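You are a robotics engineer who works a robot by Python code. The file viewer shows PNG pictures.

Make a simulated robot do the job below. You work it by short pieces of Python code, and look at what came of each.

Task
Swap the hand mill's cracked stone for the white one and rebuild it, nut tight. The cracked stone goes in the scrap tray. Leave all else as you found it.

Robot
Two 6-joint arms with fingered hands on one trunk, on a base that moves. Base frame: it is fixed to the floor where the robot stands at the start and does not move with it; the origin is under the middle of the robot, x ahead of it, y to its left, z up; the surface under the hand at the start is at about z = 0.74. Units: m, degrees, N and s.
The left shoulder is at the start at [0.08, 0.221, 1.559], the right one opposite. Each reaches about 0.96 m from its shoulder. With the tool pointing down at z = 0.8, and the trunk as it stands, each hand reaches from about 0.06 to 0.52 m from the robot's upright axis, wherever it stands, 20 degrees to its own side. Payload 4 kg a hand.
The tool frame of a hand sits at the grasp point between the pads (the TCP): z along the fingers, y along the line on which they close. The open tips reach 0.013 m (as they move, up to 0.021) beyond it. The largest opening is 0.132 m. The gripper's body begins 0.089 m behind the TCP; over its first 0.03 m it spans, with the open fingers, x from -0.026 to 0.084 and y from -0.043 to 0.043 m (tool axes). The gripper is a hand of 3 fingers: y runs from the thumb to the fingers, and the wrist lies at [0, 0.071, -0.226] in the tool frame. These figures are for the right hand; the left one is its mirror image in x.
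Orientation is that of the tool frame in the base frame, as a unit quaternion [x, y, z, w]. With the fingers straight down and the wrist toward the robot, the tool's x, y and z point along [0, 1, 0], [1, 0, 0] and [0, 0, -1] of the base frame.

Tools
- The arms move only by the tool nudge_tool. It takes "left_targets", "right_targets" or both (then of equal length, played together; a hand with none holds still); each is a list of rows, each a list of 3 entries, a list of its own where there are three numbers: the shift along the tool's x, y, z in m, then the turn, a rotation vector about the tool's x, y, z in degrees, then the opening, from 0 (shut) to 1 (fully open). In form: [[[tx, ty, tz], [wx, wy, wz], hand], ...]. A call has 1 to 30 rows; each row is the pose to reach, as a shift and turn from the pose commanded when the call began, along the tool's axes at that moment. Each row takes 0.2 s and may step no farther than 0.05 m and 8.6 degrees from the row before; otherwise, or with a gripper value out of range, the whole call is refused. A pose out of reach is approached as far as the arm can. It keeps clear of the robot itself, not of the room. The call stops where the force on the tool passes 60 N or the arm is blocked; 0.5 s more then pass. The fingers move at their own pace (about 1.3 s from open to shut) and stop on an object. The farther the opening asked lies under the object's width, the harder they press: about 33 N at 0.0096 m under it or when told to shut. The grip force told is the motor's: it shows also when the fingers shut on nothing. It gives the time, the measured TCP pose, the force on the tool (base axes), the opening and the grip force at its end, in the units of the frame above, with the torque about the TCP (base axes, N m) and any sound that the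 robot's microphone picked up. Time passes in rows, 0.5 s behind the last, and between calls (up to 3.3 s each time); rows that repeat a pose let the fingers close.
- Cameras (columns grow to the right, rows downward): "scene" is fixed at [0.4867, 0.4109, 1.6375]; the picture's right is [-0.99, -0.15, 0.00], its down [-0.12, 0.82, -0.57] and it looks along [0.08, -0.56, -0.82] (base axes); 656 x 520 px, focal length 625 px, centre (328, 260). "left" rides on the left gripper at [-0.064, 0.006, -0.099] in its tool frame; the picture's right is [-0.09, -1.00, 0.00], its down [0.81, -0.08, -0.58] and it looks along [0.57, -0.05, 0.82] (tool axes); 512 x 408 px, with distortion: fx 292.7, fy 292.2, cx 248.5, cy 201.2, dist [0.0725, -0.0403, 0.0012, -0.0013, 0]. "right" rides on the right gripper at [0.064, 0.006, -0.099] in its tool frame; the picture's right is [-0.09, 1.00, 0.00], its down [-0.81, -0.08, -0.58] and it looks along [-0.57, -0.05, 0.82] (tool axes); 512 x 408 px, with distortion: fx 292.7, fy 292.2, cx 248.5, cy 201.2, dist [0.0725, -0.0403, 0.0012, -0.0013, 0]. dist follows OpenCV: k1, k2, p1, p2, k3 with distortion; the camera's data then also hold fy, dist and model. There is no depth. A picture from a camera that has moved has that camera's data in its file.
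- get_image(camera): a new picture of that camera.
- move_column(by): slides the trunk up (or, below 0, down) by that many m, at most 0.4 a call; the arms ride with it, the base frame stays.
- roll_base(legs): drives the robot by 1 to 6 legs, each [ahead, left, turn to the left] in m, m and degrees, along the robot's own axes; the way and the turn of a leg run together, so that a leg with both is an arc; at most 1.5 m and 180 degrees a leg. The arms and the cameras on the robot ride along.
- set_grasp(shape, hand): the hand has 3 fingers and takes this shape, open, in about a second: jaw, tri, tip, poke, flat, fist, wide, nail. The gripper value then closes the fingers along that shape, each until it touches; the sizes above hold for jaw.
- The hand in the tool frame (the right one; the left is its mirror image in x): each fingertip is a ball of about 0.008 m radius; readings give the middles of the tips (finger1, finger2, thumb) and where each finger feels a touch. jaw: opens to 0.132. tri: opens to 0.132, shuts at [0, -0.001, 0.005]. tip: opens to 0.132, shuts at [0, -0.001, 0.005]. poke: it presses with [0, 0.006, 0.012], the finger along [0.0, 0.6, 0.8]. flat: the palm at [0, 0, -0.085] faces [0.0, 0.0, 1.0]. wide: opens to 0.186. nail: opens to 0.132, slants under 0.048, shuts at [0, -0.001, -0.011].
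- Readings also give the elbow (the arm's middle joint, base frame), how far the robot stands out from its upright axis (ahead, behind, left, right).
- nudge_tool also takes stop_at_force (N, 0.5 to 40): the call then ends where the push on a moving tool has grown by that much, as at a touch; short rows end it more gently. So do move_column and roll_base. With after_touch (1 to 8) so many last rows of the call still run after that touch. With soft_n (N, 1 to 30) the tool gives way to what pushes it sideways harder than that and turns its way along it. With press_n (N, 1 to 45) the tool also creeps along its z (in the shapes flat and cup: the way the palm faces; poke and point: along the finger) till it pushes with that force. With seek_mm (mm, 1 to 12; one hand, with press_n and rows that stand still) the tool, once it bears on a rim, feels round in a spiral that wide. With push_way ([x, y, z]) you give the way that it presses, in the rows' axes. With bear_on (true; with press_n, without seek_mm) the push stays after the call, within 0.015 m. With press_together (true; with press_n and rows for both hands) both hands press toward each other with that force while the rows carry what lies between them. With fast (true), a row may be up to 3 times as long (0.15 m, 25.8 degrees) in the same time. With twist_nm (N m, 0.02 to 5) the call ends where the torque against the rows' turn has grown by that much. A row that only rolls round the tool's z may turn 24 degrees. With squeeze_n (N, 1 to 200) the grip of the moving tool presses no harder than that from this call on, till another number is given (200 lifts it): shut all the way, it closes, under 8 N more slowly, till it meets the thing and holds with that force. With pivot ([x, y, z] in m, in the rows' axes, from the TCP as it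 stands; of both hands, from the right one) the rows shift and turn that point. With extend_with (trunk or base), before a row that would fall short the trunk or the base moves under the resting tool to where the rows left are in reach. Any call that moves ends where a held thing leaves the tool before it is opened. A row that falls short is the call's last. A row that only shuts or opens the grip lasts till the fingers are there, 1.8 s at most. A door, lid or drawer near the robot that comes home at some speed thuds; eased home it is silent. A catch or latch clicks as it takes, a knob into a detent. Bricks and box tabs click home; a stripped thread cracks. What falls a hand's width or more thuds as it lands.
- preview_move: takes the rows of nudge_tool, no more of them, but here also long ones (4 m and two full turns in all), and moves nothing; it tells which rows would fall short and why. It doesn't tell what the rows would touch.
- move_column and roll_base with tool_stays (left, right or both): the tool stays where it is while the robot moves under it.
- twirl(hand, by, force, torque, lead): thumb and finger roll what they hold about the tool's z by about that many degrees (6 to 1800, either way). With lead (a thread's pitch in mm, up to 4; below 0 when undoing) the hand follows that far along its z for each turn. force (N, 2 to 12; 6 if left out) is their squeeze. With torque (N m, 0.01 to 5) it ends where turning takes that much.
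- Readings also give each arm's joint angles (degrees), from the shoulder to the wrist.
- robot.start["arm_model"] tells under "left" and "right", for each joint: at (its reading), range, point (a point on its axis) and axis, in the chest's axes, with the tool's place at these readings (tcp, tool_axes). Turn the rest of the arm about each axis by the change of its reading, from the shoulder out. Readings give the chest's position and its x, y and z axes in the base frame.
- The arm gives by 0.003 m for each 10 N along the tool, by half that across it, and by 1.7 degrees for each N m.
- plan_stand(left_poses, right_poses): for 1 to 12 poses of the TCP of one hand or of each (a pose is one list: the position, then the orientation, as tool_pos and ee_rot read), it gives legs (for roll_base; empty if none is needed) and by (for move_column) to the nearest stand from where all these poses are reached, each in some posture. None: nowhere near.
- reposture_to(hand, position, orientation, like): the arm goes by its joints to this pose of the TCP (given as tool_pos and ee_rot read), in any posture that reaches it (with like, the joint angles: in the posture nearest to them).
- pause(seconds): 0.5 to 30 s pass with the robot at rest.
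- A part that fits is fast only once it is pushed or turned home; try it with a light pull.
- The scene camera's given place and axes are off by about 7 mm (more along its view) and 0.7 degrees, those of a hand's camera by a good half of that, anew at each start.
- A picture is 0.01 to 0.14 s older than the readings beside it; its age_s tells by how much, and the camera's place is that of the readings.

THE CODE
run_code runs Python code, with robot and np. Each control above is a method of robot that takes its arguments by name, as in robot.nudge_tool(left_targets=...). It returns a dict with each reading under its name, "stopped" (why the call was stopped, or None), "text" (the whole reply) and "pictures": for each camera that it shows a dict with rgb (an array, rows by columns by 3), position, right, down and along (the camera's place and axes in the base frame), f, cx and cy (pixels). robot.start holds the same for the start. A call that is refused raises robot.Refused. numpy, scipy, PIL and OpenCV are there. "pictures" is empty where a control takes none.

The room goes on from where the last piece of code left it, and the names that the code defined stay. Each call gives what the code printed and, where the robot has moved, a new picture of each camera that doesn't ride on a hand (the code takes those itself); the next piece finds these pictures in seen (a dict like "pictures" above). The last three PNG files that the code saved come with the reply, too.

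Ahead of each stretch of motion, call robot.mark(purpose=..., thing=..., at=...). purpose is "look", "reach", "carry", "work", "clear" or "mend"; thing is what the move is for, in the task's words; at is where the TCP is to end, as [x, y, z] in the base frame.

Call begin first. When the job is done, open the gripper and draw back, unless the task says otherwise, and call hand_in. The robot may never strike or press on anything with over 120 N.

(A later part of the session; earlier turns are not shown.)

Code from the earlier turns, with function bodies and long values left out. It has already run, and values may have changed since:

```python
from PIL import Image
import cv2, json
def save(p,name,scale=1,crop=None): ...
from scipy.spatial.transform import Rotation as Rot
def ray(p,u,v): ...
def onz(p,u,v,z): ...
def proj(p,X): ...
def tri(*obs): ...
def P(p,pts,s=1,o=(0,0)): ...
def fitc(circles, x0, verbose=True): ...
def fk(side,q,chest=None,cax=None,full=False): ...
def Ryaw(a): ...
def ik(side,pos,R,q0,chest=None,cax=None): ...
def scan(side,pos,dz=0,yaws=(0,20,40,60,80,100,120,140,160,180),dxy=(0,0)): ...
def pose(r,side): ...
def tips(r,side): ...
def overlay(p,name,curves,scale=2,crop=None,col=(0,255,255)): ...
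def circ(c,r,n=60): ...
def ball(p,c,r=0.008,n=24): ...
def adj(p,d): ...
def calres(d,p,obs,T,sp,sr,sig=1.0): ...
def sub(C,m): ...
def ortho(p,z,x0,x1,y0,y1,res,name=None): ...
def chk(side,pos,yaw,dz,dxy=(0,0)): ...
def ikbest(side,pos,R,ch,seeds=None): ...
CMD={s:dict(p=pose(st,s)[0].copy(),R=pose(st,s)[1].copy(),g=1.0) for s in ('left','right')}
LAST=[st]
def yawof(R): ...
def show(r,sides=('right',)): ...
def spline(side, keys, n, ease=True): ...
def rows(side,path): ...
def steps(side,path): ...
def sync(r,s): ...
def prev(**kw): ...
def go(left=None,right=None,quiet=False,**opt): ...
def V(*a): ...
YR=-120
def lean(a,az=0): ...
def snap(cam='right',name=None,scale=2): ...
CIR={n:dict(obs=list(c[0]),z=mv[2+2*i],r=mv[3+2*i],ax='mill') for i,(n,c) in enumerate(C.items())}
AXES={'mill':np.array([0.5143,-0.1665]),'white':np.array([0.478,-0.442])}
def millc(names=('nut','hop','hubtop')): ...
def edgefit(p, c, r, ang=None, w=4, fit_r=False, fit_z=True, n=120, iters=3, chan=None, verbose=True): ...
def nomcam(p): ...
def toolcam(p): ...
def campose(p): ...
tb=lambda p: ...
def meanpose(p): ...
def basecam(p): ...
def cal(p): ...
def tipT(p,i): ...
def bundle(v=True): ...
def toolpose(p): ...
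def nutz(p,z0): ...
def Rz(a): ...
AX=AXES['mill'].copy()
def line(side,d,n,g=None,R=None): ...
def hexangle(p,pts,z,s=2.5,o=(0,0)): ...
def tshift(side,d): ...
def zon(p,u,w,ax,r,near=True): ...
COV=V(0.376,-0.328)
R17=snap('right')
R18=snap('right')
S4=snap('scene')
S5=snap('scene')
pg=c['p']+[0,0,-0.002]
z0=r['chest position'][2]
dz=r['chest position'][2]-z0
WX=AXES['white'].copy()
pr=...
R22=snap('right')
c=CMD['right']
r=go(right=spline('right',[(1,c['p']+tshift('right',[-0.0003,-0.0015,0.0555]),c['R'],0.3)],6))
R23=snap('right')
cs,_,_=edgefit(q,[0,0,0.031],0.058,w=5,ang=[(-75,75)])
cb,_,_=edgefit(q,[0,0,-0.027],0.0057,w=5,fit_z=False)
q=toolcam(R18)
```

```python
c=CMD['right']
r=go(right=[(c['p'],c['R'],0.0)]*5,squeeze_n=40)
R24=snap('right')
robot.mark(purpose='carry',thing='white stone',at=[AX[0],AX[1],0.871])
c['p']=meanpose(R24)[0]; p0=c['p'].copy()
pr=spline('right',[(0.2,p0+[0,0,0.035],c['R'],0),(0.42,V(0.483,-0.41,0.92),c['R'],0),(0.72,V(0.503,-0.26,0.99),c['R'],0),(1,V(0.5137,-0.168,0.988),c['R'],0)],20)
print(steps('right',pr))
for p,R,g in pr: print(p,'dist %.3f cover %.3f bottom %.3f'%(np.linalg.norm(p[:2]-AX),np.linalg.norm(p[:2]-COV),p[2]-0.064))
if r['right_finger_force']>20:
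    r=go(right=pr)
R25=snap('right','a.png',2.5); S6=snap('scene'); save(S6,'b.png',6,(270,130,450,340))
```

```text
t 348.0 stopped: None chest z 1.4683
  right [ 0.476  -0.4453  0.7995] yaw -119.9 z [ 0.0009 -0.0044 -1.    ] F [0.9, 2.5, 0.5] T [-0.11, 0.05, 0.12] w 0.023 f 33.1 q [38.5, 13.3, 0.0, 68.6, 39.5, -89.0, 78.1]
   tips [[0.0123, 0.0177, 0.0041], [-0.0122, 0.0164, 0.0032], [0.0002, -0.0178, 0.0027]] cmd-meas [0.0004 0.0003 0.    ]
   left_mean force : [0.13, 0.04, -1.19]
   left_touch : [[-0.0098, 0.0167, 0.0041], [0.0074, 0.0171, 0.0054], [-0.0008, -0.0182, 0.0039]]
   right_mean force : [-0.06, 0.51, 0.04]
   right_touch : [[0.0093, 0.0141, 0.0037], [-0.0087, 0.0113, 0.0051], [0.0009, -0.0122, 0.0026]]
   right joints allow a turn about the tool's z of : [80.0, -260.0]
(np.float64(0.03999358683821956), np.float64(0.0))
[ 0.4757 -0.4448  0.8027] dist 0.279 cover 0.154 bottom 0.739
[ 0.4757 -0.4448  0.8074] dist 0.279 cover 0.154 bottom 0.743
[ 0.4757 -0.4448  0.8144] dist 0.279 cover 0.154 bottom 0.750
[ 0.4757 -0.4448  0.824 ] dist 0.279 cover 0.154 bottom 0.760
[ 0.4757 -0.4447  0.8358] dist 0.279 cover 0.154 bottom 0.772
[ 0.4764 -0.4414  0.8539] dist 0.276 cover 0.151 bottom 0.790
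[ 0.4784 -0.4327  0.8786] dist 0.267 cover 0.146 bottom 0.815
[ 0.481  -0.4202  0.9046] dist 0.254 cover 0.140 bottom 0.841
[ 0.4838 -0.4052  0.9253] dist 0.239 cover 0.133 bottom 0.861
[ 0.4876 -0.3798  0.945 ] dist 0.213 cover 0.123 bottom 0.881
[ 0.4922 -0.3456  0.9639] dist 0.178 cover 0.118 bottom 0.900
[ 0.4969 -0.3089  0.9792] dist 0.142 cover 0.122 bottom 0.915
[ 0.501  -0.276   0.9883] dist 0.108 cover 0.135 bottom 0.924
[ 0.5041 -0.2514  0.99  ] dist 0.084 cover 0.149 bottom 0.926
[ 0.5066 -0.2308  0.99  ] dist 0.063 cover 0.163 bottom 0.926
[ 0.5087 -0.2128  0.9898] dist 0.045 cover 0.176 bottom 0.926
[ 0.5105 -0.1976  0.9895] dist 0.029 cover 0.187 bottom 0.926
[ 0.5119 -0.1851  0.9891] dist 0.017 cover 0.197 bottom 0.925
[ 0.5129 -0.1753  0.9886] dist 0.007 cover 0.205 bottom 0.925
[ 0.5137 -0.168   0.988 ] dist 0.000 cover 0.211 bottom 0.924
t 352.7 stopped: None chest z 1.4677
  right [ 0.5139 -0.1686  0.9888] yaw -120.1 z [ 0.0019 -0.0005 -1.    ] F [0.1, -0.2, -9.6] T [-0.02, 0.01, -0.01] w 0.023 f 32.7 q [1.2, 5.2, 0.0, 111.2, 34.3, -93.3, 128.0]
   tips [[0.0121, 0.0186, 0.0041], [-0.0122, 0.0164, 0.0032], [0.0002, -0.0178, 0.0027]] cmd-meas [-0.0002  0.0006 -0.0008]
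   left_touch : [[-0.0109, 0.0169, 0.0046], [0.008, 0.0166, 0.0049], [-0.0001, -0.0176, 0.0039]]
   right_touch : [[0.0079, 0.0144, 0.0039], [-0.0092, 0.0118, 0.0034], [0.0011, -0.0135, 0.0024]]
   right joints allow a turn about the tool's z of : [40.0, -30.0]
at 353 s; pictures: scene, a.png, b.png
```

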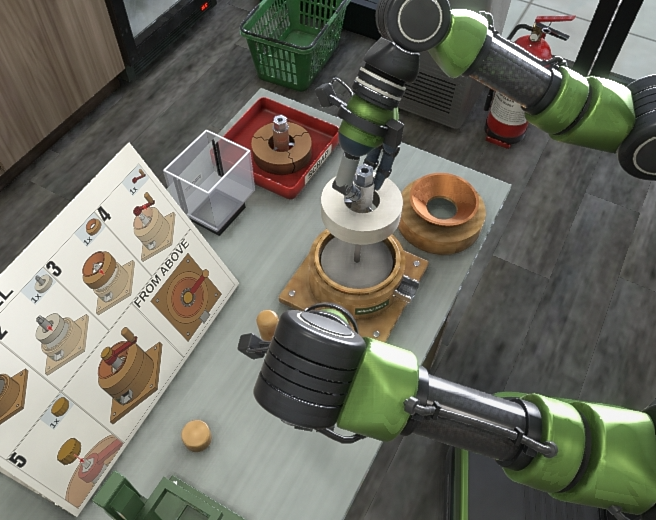

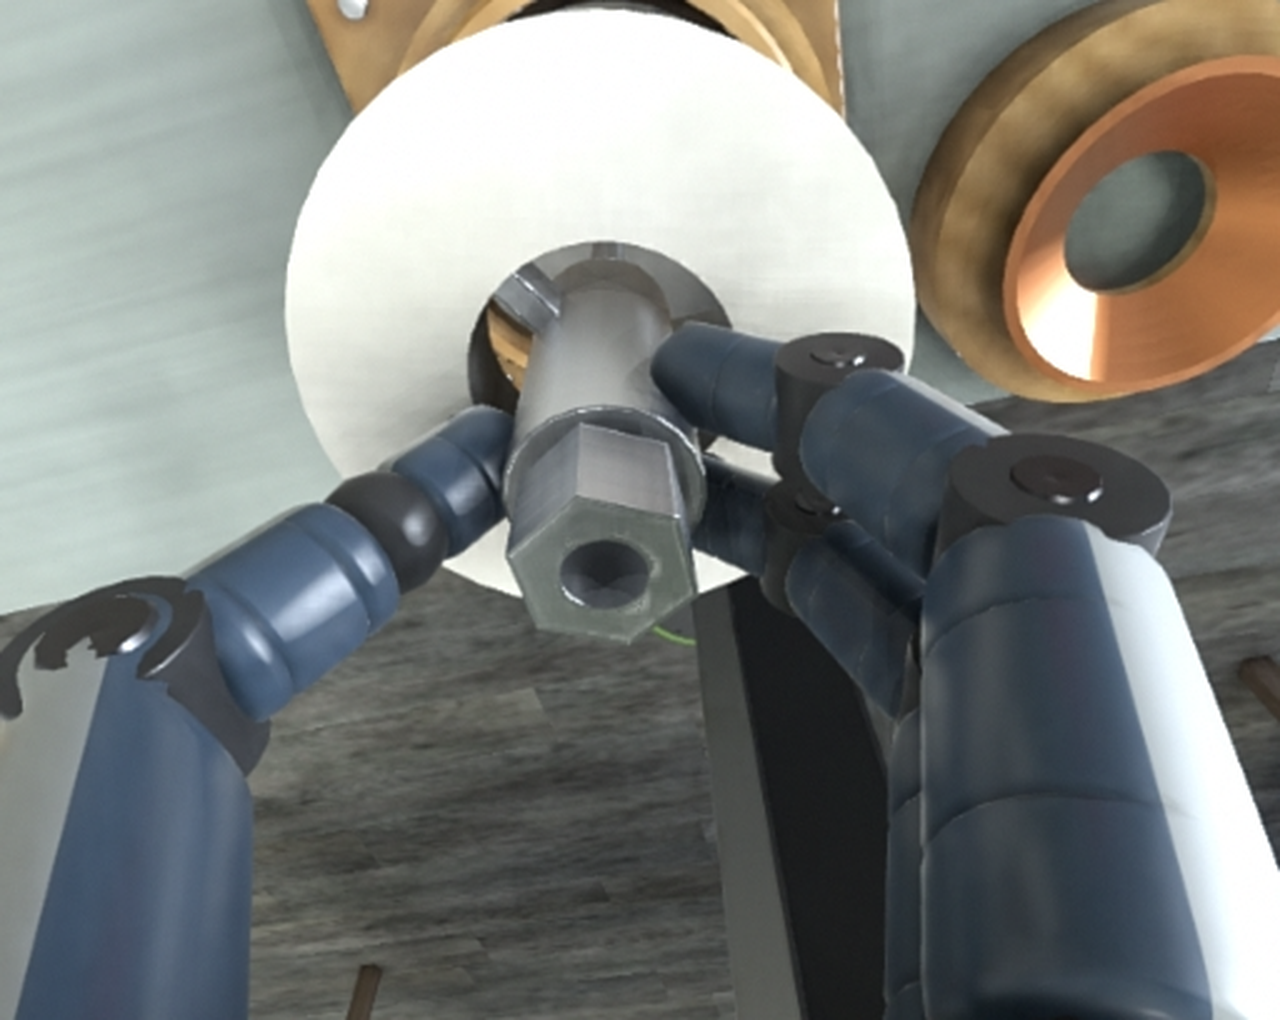

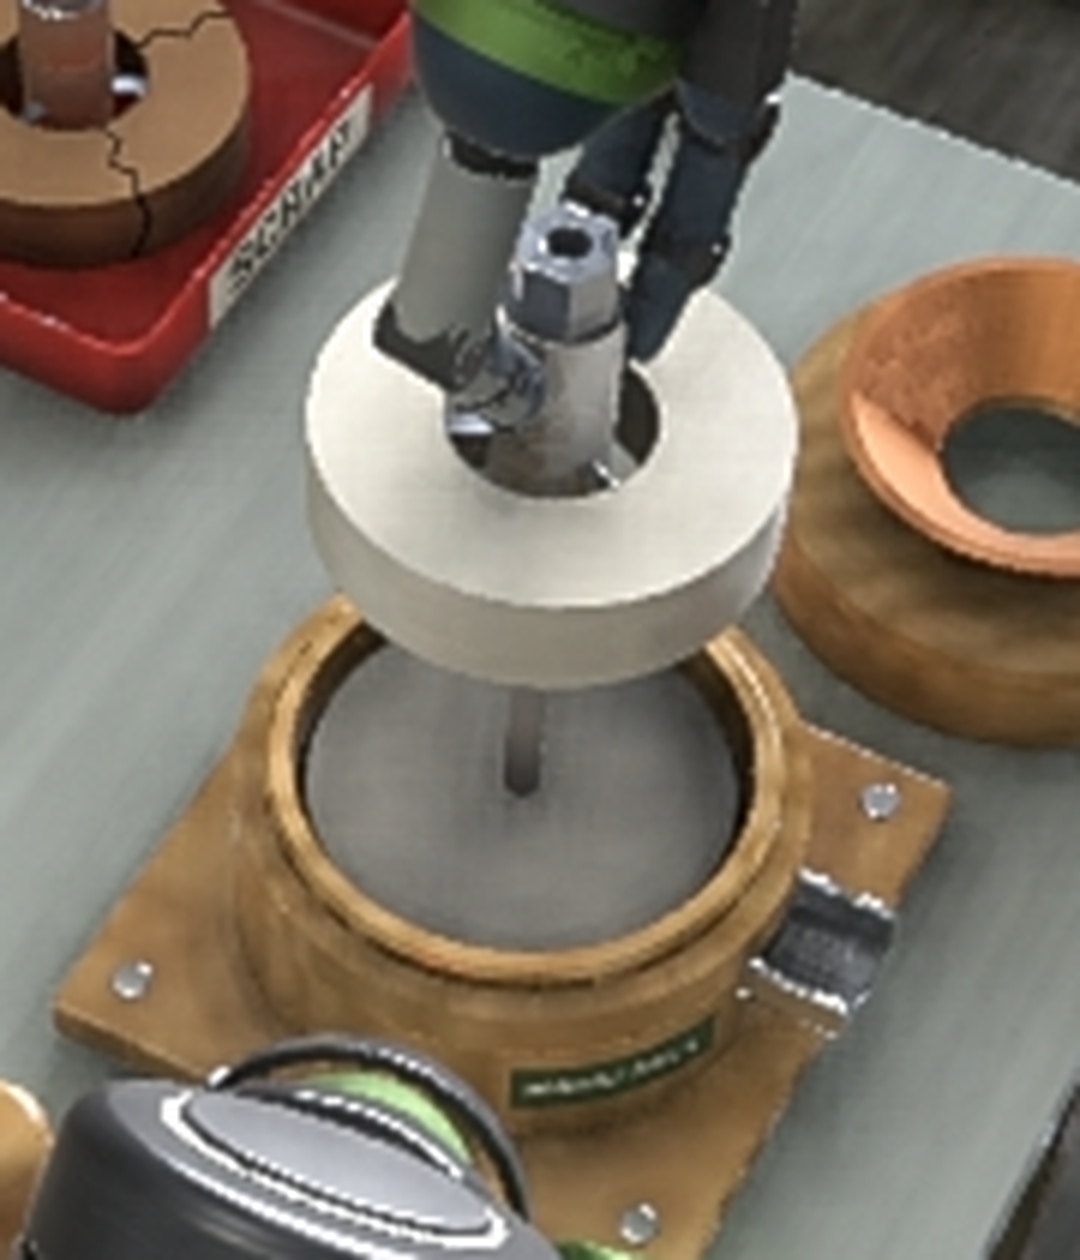

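```python
def stonefit(p,zt,cb0):
    q=toolcam(p)
    cs,_,_=edgefit(q,[0,0,zt],0.058,w=5,ang=[(-85,85)],fit_z=True)
    ch,_,_=edgefit(q,cs,0.0257,w=4,ang=[(-85,70)],fit_z=False)
    b0=onz(q,cb0[0]/2.5,cb0[1]/2.5,cs[2]-0.058)
    cb,_,_=edgefit(q,b0,0.0057,w=3,fit_z=False)
    return cs,ch,cb
print('white on table');A23=stonefit(R23,0.031,(595,579))
print('old lifted');A18=stonefit(R18,0.035,(605,546))
print('white lifted');A25=stonefit(R25,0.031,(604,573))
# tool pose from the static background (cover rim and hole)
for p in (R18,R25):
    q=cal(p); print(meanpose(p)[0])
    edgefit(q,[*COV,0.802],0.0608,w=8,ang=[(-20,150)],fit_z=False); edgefit(q,[*COV,0.777],0.0277,w=8,fit_z=False)
    print('screw',onz(q,*( (349/2.5,7/2.5) if p is R18 else (352/2.5,8/2.5)),0.7571))
a=np.hstack([cv2.resize(p['rgb'][0:130,110:350],None,fx=3,fy=3,interpolation=cv2.INTER_CUBIC) for p in (R18,R25)]);Image.fromarray(a).save('a.png')
a=np.hstack([cv2.resize(p['rgb'][85:135,205:280],None,fx=10,fy=10,interpolation=cv2.INTER_CUBIC) for p in (R18,R25)]);Image.fromarray(a).save('b.png')
for p in (S4,S6):
    edgefit(cal(p),[*AX,0.952 if p is S4 else 0.958],0.058,w=3,ang=[(0,180)],fit_z=True)
```

```text
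white on table
c [0.0001 0.0005 0.03  ] r 0.0580 med px 0.17 n 57
c [0.0004 0.0004 0.03  ] r 0.0257 med px 0.16 n 52
c [ 0.0001  0.0003 -0.028 ] r 0.0057 med px 0.25 n 118
old lifted
c [0.0001 0.0003 0.0364] r 0.0580 med px 0.24 n 55
c [0.0004 0.0005 0.0364] r 0.0257 med px 0.21 n 51
c [ 0.0005  0.0016 -0.0216] r 0.0057 med px 0.28 n 120
white lifted
c [0.0002 0.0001 0.0302] r 0.0580 med px 0.26 n 57
c [0.0005 0.0004 0.0302] r 0.0257 med px 0.22 n 52
c [ 0.0008  0.0017 -0.0278] r 0.0057 med px 0.24 n 119
[ 0.5133 -0.169   0.9867]
c [ 0.3763 -0.3302  0.802 ] r 0.0608 med px 0.16 n 50
c [ 0.3761 -0.3307  0.777 ] r 0.0277 med px 0.35 n 112
screw [ 0.612  -0.1223  0.7571]
[ 0.5136 -0.1692  0.9888]
c [ 0.3769 -0.3343  0.802 ] r 0.0608 med px 0.64 n 46
c [ 0.3758 -0.3299  0.777 ] r 0.0277 med px 0.28 n 110
screw [ 0.6121 -0.1221  0.7571]
c [ 0.5129 -0.1656  0.9567] r 0.0580 med px 0.14 n 58
c [ 0.5135 -0.1642  0.9676] r 0.0580 med px 0.20 n 60
at 353 s; pictures: a.png, b.png
```

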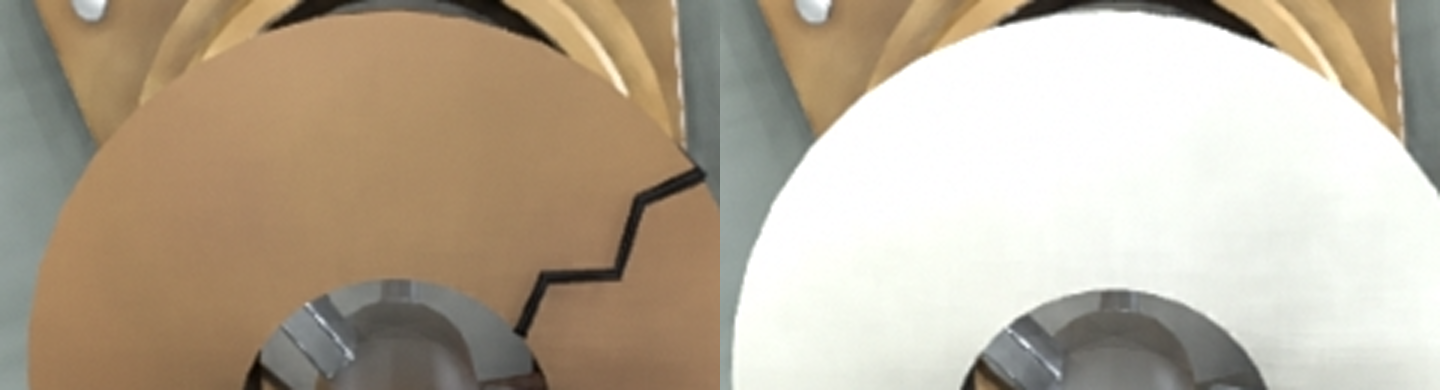

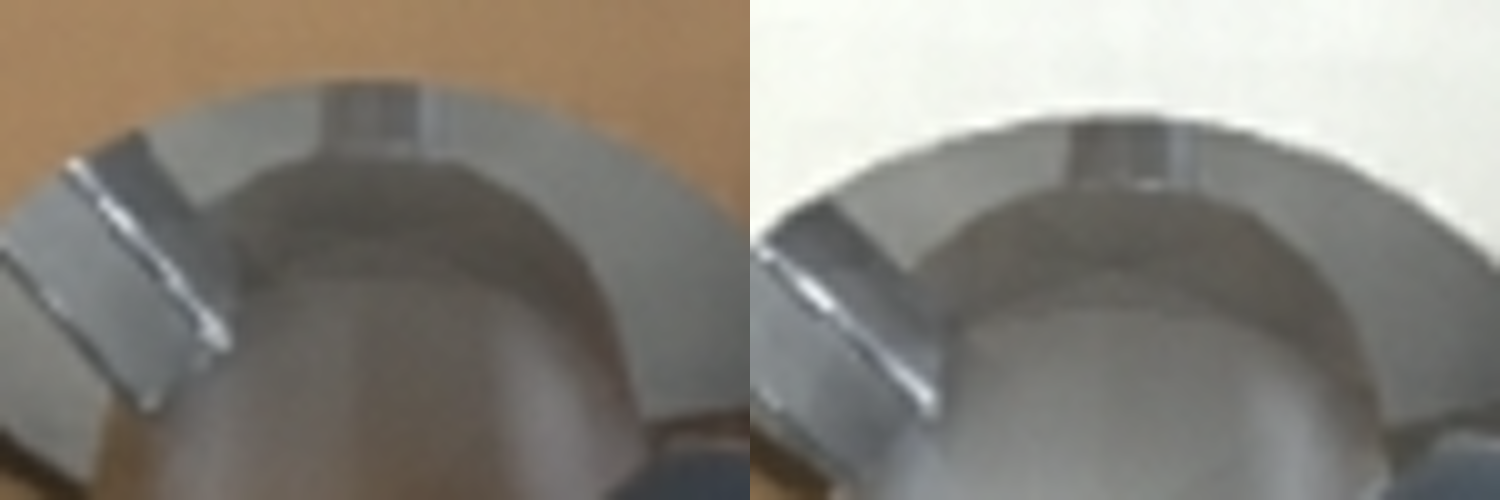

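```python
save(R17,'a.png',4,(80,0,400,200)); save(R25,'b.png',8,(140,0,345,60)); save(S5,'c.png',10,(300,210,420,320))
```

```text
at 353 s; pictures: a.png, b.png, c.png
```

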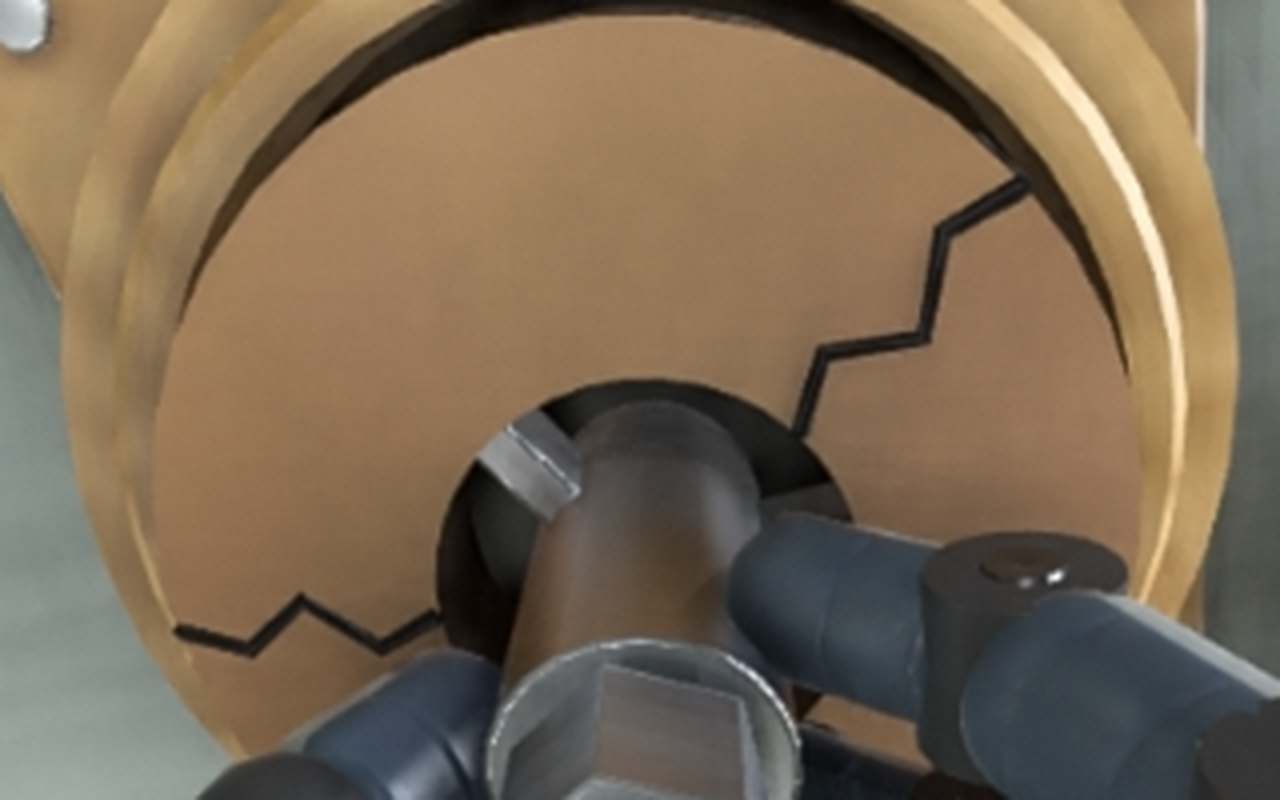

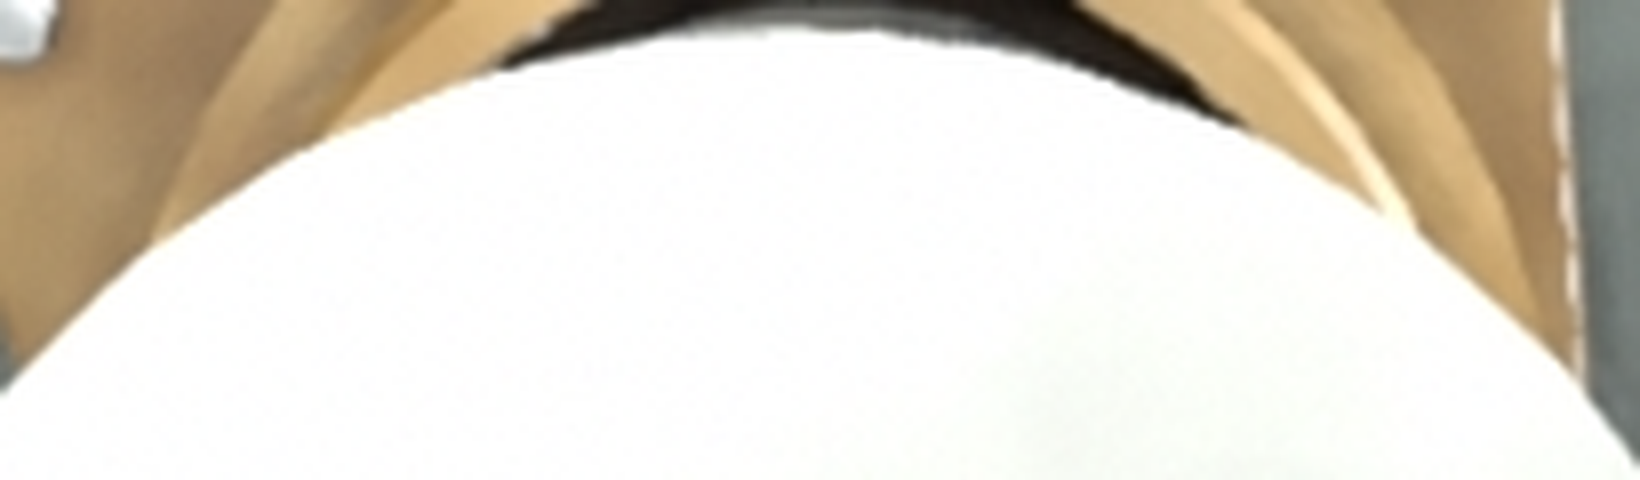

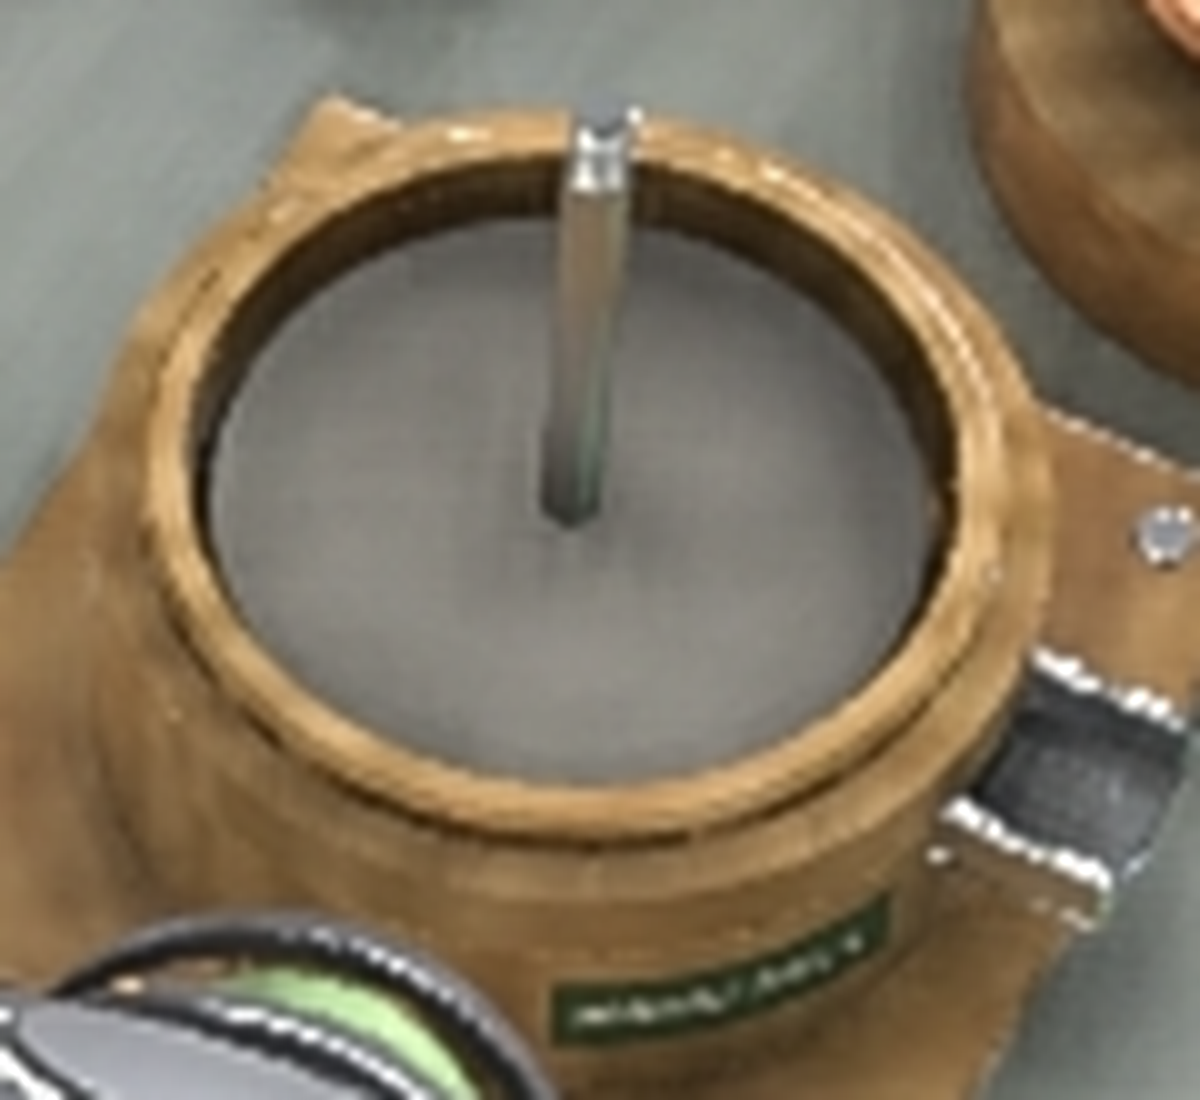

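```python
CIR['lipin']=dict(obs=P(R17,[(440,5),(300,130),(190,290),(860,5),(1000,120),(1110,300)],4,(80,0))+P(S5,[(193,480),(958,480),(520,157),(580,787),(300,700),(860,690),(290,255),(850,260)],10,(300,210))+P(R25,[(595,2),(505,65),(1075,2),(1205,95)],8,(140,0)),z=0.824,r=0.063,ax='mill')
CIR['body']=dict(obs=P(R17,[(160,5),(90,160),(62,340),(100,570),(1120,5),(1210,170),(1238,350),(1200,570)],4,(80,0))+P(R25,[(285,2),(200,130),(155,235),(1385,5),(1490,170),(1538,320)],8,(140,0))+P(S5,[(1052,490),(600,900),(900,790)],10,(300,210)),z=0.815,r=0.0777,ax='mill')
CIR['sptop']['obs']+=P(R17,[(557,646),(627,646),(592,620),(592,671)],2.5)
bundle()
for p in (R17,R25):
    t,R=toolpose(p); print('tool',t,R[:,2],'spindle tip in tool',R.T@(V(*AXES['mill'],CIR['sptop']['z'])-t))
q=toolcam(R25)
for z in (0.09,0.11,0.13): print(onz(q,243.7,100,z))
A25=stonefit(R25,0.031,(604,573))
hexangle(cal(R25),[(578,498),(677,517),(693,597),(627,641),(536,628),(508,555)],0.9888+0.0278)
```

```text
rms 0.8501434528743419 max 6.065252836831703
{'scene': array([-0.0016, -0.0001, -0.003 ,  0.3641,  0.6756, -0.0865]), 'right': array([ 0.0039,  0.0018,  0.0019,  0.0385,  0.0102, -0.2757]), 'left': array([ 0.0024,  0.0038,  0.001 ,  0.2868,  0.1003, -0.0341])}
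{'mill': array([ 0.5135, -0.1683]), 'white': array([ 0.4759, -0.4465])}
   nut z 0.9176 r 0.0180
   hop z 0.8765 r 0.0608
   cov z 0.8518 r 0.0776
   hole z 0.8510 r 0.0277
   hubtop z 0.8986 r 0.0199
   hubbot z 0.8830 r 0.0201
   wtop z 0.7694 r 0.0581
   whole z 0.7695 r 0.0257
   sptop z 0.9124 r 0.0040
   wbot z 0.7399 r 0.0578
   wsh z 0.8101 r 0.0149
   wbore z 0.8278 r 0.0057
   lipin z 0.8213 r 0.0619
   body z 0.8153 r 0.0776
   hex [ 0.4755 -0.4468  0.8272]
   tray [ 0.6526 -0.3345  0.773 ]
   scrA [ 0.6144 -0.1232  0.7574]
   scrB [ 0.4134 -0.2137  0.7562]
   scrC [ 0.5596 -0.2692  0.7556]
  dp [ 0.0002  0.      0.0005 -0.0325  0.0354 -0.0137]
  dp [ 0.0001  0.0009 -0.0002 -0.011   0.051   0.0305]
  dp [-0.0001  0.0003 -0.0001 -0.0417  0.0404  0.0353]
  dp [-0.0003 -0.0002  0.0003  0.0239 -0.0552 -0.0214]
  dp [-0.0002 -0.0002 -0.0003  0.0663  0.0166 -0.0024]
  dp [ 0.      0.0001  0.      0.0112 -0.0124  0.0028]
  dp [-0.0001  0.      0.0002 -0.0226 -0.0121 -0.0035]
  dp [ 0.0003 -0.      0.0002 -0.003  -0.0596 -0.0592]
  dp [-0.0003 -0.0001 -0.0001  0.0321 -0.0484 -0.0187]
tool [ 0.5135 -0.1677  0.873 ] [ 0.0007 -0.0031 -1.    ] spindle tip in tool [ 0.0004  0.0007 -0.0394]
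tool [ 0.514  -0.169   0.9888] [ 0.0026 -0.0005 -1.    ] spindle tip in tool [-0.001  -0.0002  0.0764]
[0.0076 0.0011 0.09  ]
[0.0019 0.0002 0.11  ]
[-0.0037 -0.0007  0.13  ]
c [0.0002 0.0001 0.0302] r 0.0580 med px 0.28 n 57
c [0.0005 0.0005 0.0302] r 0.0257 med px 0.20 n 52
c [ 0.0009  0.0019 -0.0278] r 0.0057 med px 0.29 n 119
hex c [ 0.514  -0.1708] R 0.0124 corner angle 39.1 rms 0.00030
at 353 s; pictures: none, as the robot has not moved
```

```python
t,R=toolpose(R25); c=CMD['right']; c['p']=t.copy(); c['R']=R.copy()
B=V(0.0,-0.0005,0.0602); ax=R@V(-0.011,-0.028,1); ax/=np.linalg.norm(ax)
rv=np.cross(ax,[0,0,-1.]); RS=Rz(1.3)@Rot.from_rotvec(rv).as_matrix()@R
AX=AXES['mill'].copy()
pS=V(*AX,0.9124+0.003)-RS@B; print(pS,np.degrees(rv))
r=go(right=spline('right',[(1,pS,RS,0)],4))
R26=snap('right','a.png',2.5)
A26=stonefit(R26,0.031,(604,573))
def millpose(p,arcs):
    # tool pose from the visible arcs of the mill
    q=cal(p); out=[]
    for n,ang in arcs:
        cc,_,_=edgefit(q,[*AXES['mill'],CIR[n]['z']],CIR[n]['r'],w=3,ang=ang,fit_z=False,n=360); out.append(cc[:2]-AXES['mill'])
    return out
print(meanpose(R26)[0],meanpose(R26)[1][:,2])
overlay(cal(R26),'b.png',millc(('lipin','body')),8,(140,0,345,60))
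```

```text
[ 0.5135 -0.167   0.9756] [-1.6755  0.41    0.    ]
t 353.8 stopped: None chest z 1.4677
  right [ 0.5146 -0.1669  0.976 ] yaw -118.9 z [-0.0041 -0.032  -0.9995] F [0.6, -0.9, -9.6] T [0.01, -0.01, -0.04] w 0.023 f 33.0 q [0.0, 5.0, 0.0, 109.6, 32.6, -92.5, 126.5]
   tips [[0.0121, 0.0186, 0.0041], [-0.0122, 0.0164, 0.0032], [0.0002, -0.0178, 0.0027]] cmd-meas [-0.0011 -0.0001 -0.0004]
   left_touch : [[-0.0102, 0.0175, 0.0038], [0.0076, 0.0176, 0.0059], [-0.0005, -0.0181, 0.0048]]
   right_touch : [[0.0083, 0.0133, 0.0042], [-0.0098, 0.0117, 0.0042], [0.0014, -0.0131, 0.0032]]
   right joints allow a turn about the tool's z of : [40.0, -40.0]
c [0.0002 0.0001 0.0302] r 0.0580 med px 0.27 n 56
c [0.0005 0.0004 0.0302] r 0.0257 med px 0.18 n 52
c [ 0.0009  0.0019 -0.0278] r 0.0057 med px 0.29 n 117
[ 0.5134 -0.1674  0.976 ] [-0.0056 -0.0315 -0.9995]
at 354 s; pictures: scene, a.png, b.png
```

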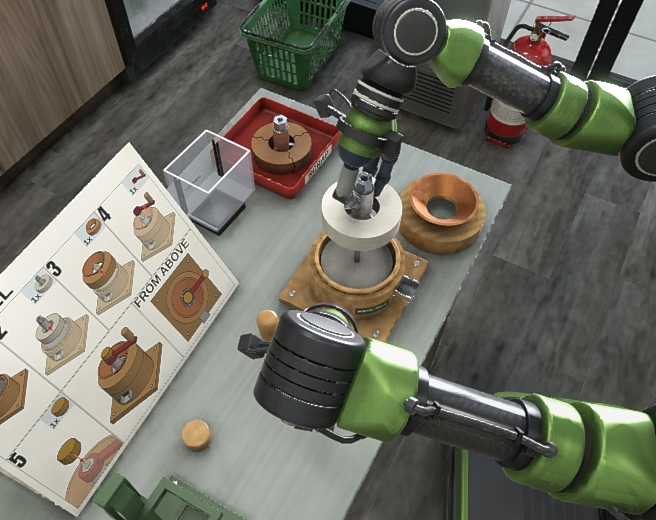

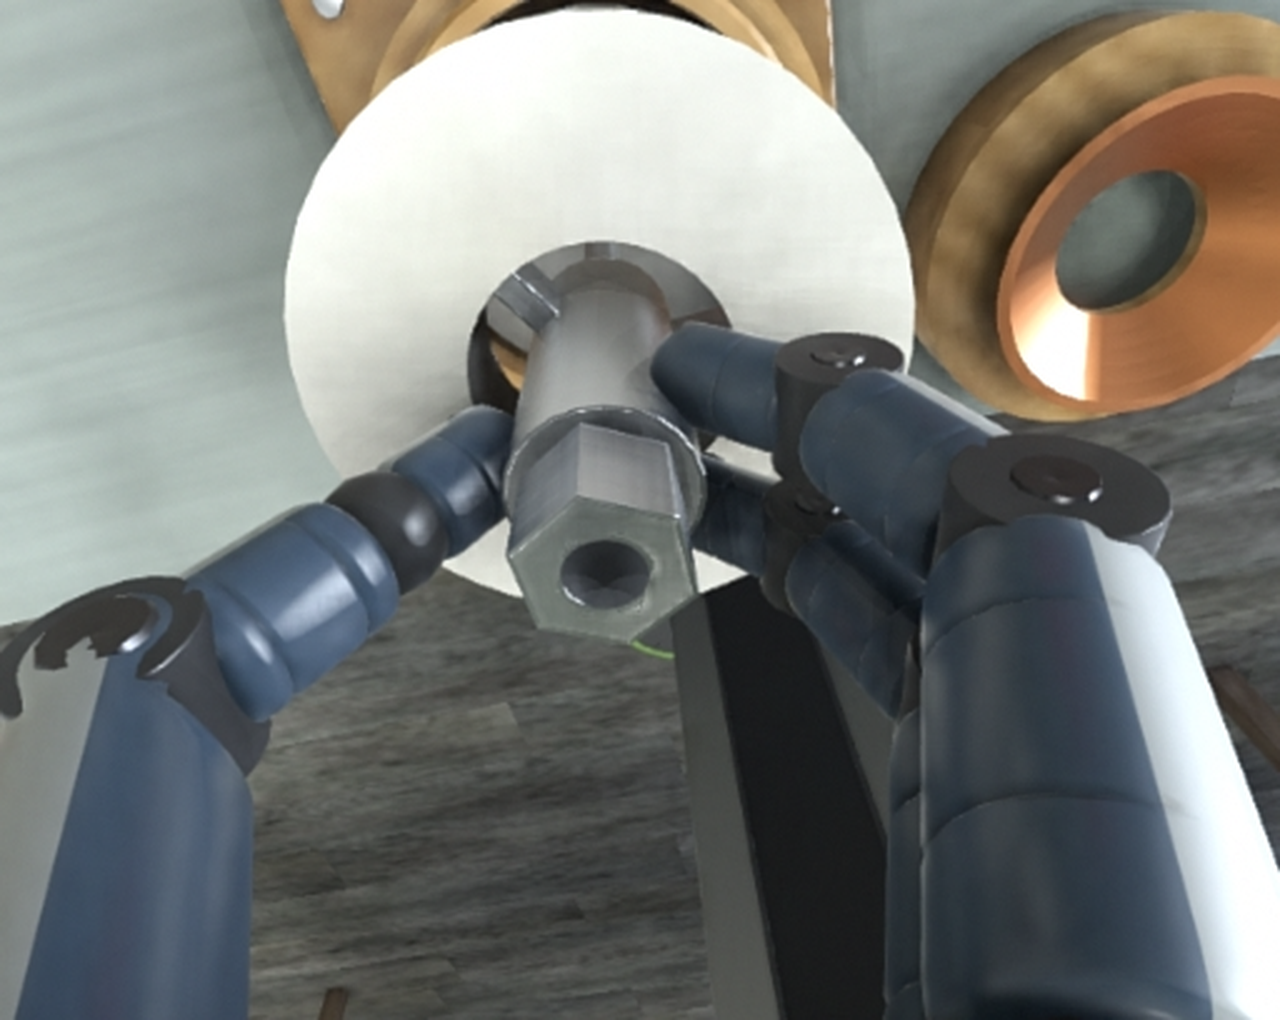

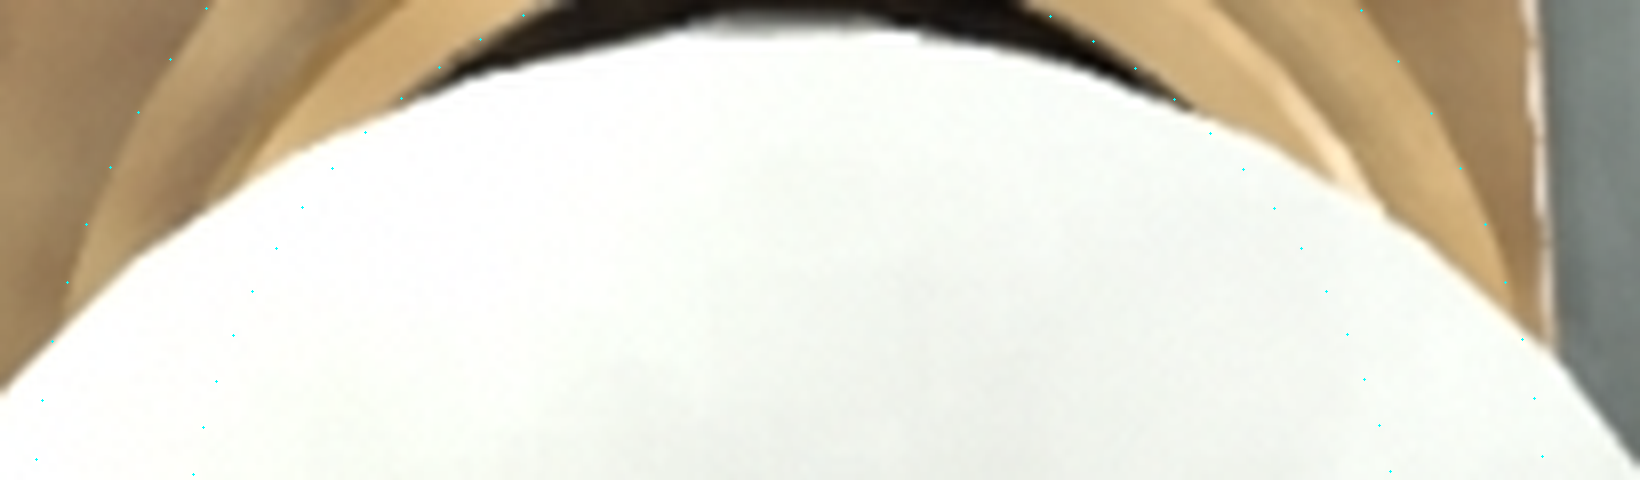

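```python
c=CMD['right']; p0=c['p'].copy()
ds=np.cumsum([0.002]*4+[0.003,0.004]+[0.005]*17+[0.003,0.002,0.002,0.002,0.002]); print(ds[-1],len(ds))
r=go(right=[(p0+[0,0,-d],c['R'],0) for d in ds],stop_at_force=6)
R27=snap('right','a.png',2.5)
```

```text
0.11100000000000003 28
t 358.8 stopped: stopped in row 23 (right hand): the force on the tool changed by as much as was asked; the commanded pose now lies on the row's line, as far along as the tool got chest z 1.4677
  right [ 0.5132 -0.1665  0.8882] yaw -118.9 z [-0.0041 -0.032  -0.9995] F [1.9, -2.1, -8.0] T [0.06, -0.02, 0.05] w 0.0222 f 33.1 q [-0.1, 2.3, 0.0, 97.9, 33.0, -80.3, 118.7]
   tips [[0.0115, 0.0169, 0.0041], [-0.0116, 0.0161, 0.0048], [0.0002, -0.0178, 0.0027]] cmd-meas [0. 0. 0.]
   left_touch : [[-0.01, 0.0173, 0.0043], [0.0084, 0.0168, 0.0053], [-0.0012, -0.0183, 0.0045]]
   right_touch : [[0.0078, 0.0145, 0.0036], [-0.0093, 0.0128, 0.0041], [0.0004, -0.0139, 0.0027]]
   right joints allow a turn about the tool's z of : [40.0, -60.0]
   stopped in row 23 (right hand) : the force on the tool changed by as much as was asked; the commanded pose now lies on the row's line, as far along as the tool got
at 359 s; pictures: scene, a.png
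```

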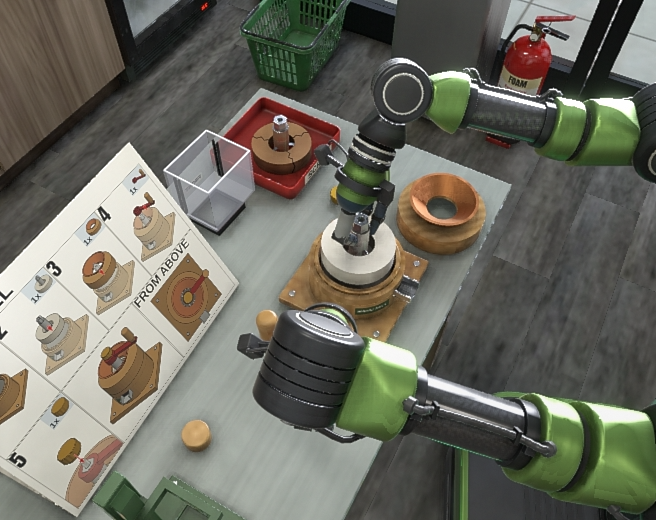

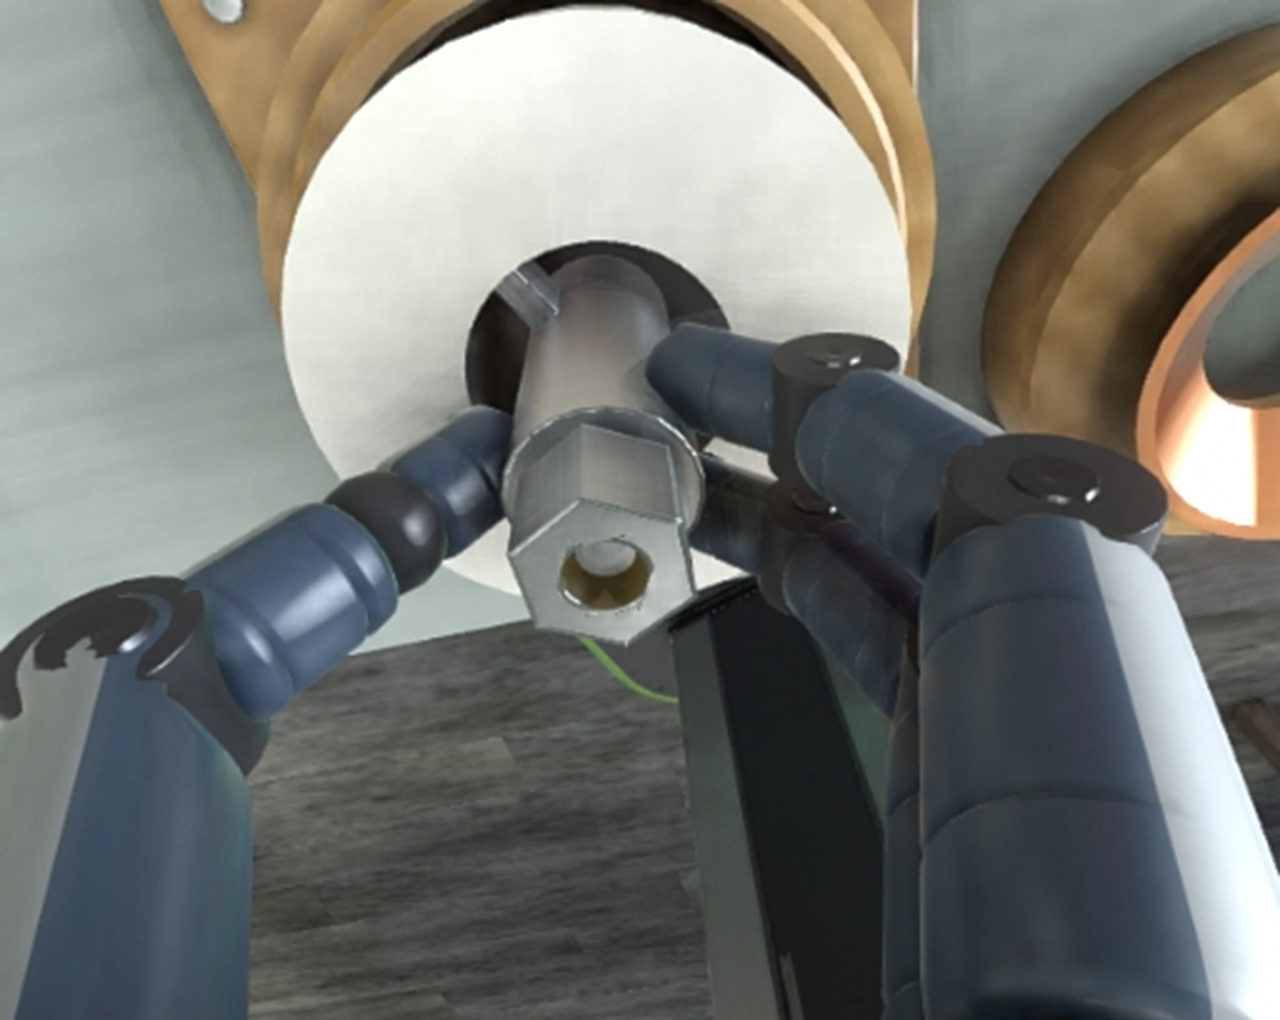

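```python
c=CMD['right']; c['R']=RS; p0=c['p'].copy()
ds=np.cumsum([0.003,0.004,0.004,0.003,0.002,0.002,0.002,0.002])
r=go(right=[(p0+[0.0005,-0.0006,-d],c['R'],0) for d in ds],stop_at_force=10)
R28=snap('right','a.png',2.5)
```

```text
t 360.1 stopped: stopped in row 4 (right hand): the force on the tool changed by as much as was asked; the commanded pose now lies on the row's line, as far along as the tool got chest z 1.4676
  right [ 0.5138 -0.1667  0.8867] yaw -118.7 z [-0.0041 -0.032  -0.9995] F [-0.1, 0.6, -8.7] T [0.02, -0.02, 0.01] w 0.0228 f 32.7 q [0.1, 2.4, 0.0, 97.6, 33.1, -80.3, 118.5]
   tips [[0.012, 0.0159, 0.0034], [-0.0123, 0.0159, 0.004], [-0.0006, -0.0188, 0.003]] cmd-meas [0. 0. 0.]
   left_touch : [[-0.0098, 0.0167, 0.004], [0.0085, 0.0166, 0.0052], [-0.0009, -0.0176, 0.0039]]
   right_touch : [[0.0085, 0.0129, 0.0038], [-0.0095, 0.0119, 0.0042], [0.0006, -0.0119, 0.0025]]
   right joints allow a turn about the tool's z of : [40.0, -60.0]
   stopped in row 4 (right hand) : the force on the tool changed by as much as was asked; the commanded pose now lies on the row's line, as far along as the tool got
at 360 s; pictures: scene, a.png
```

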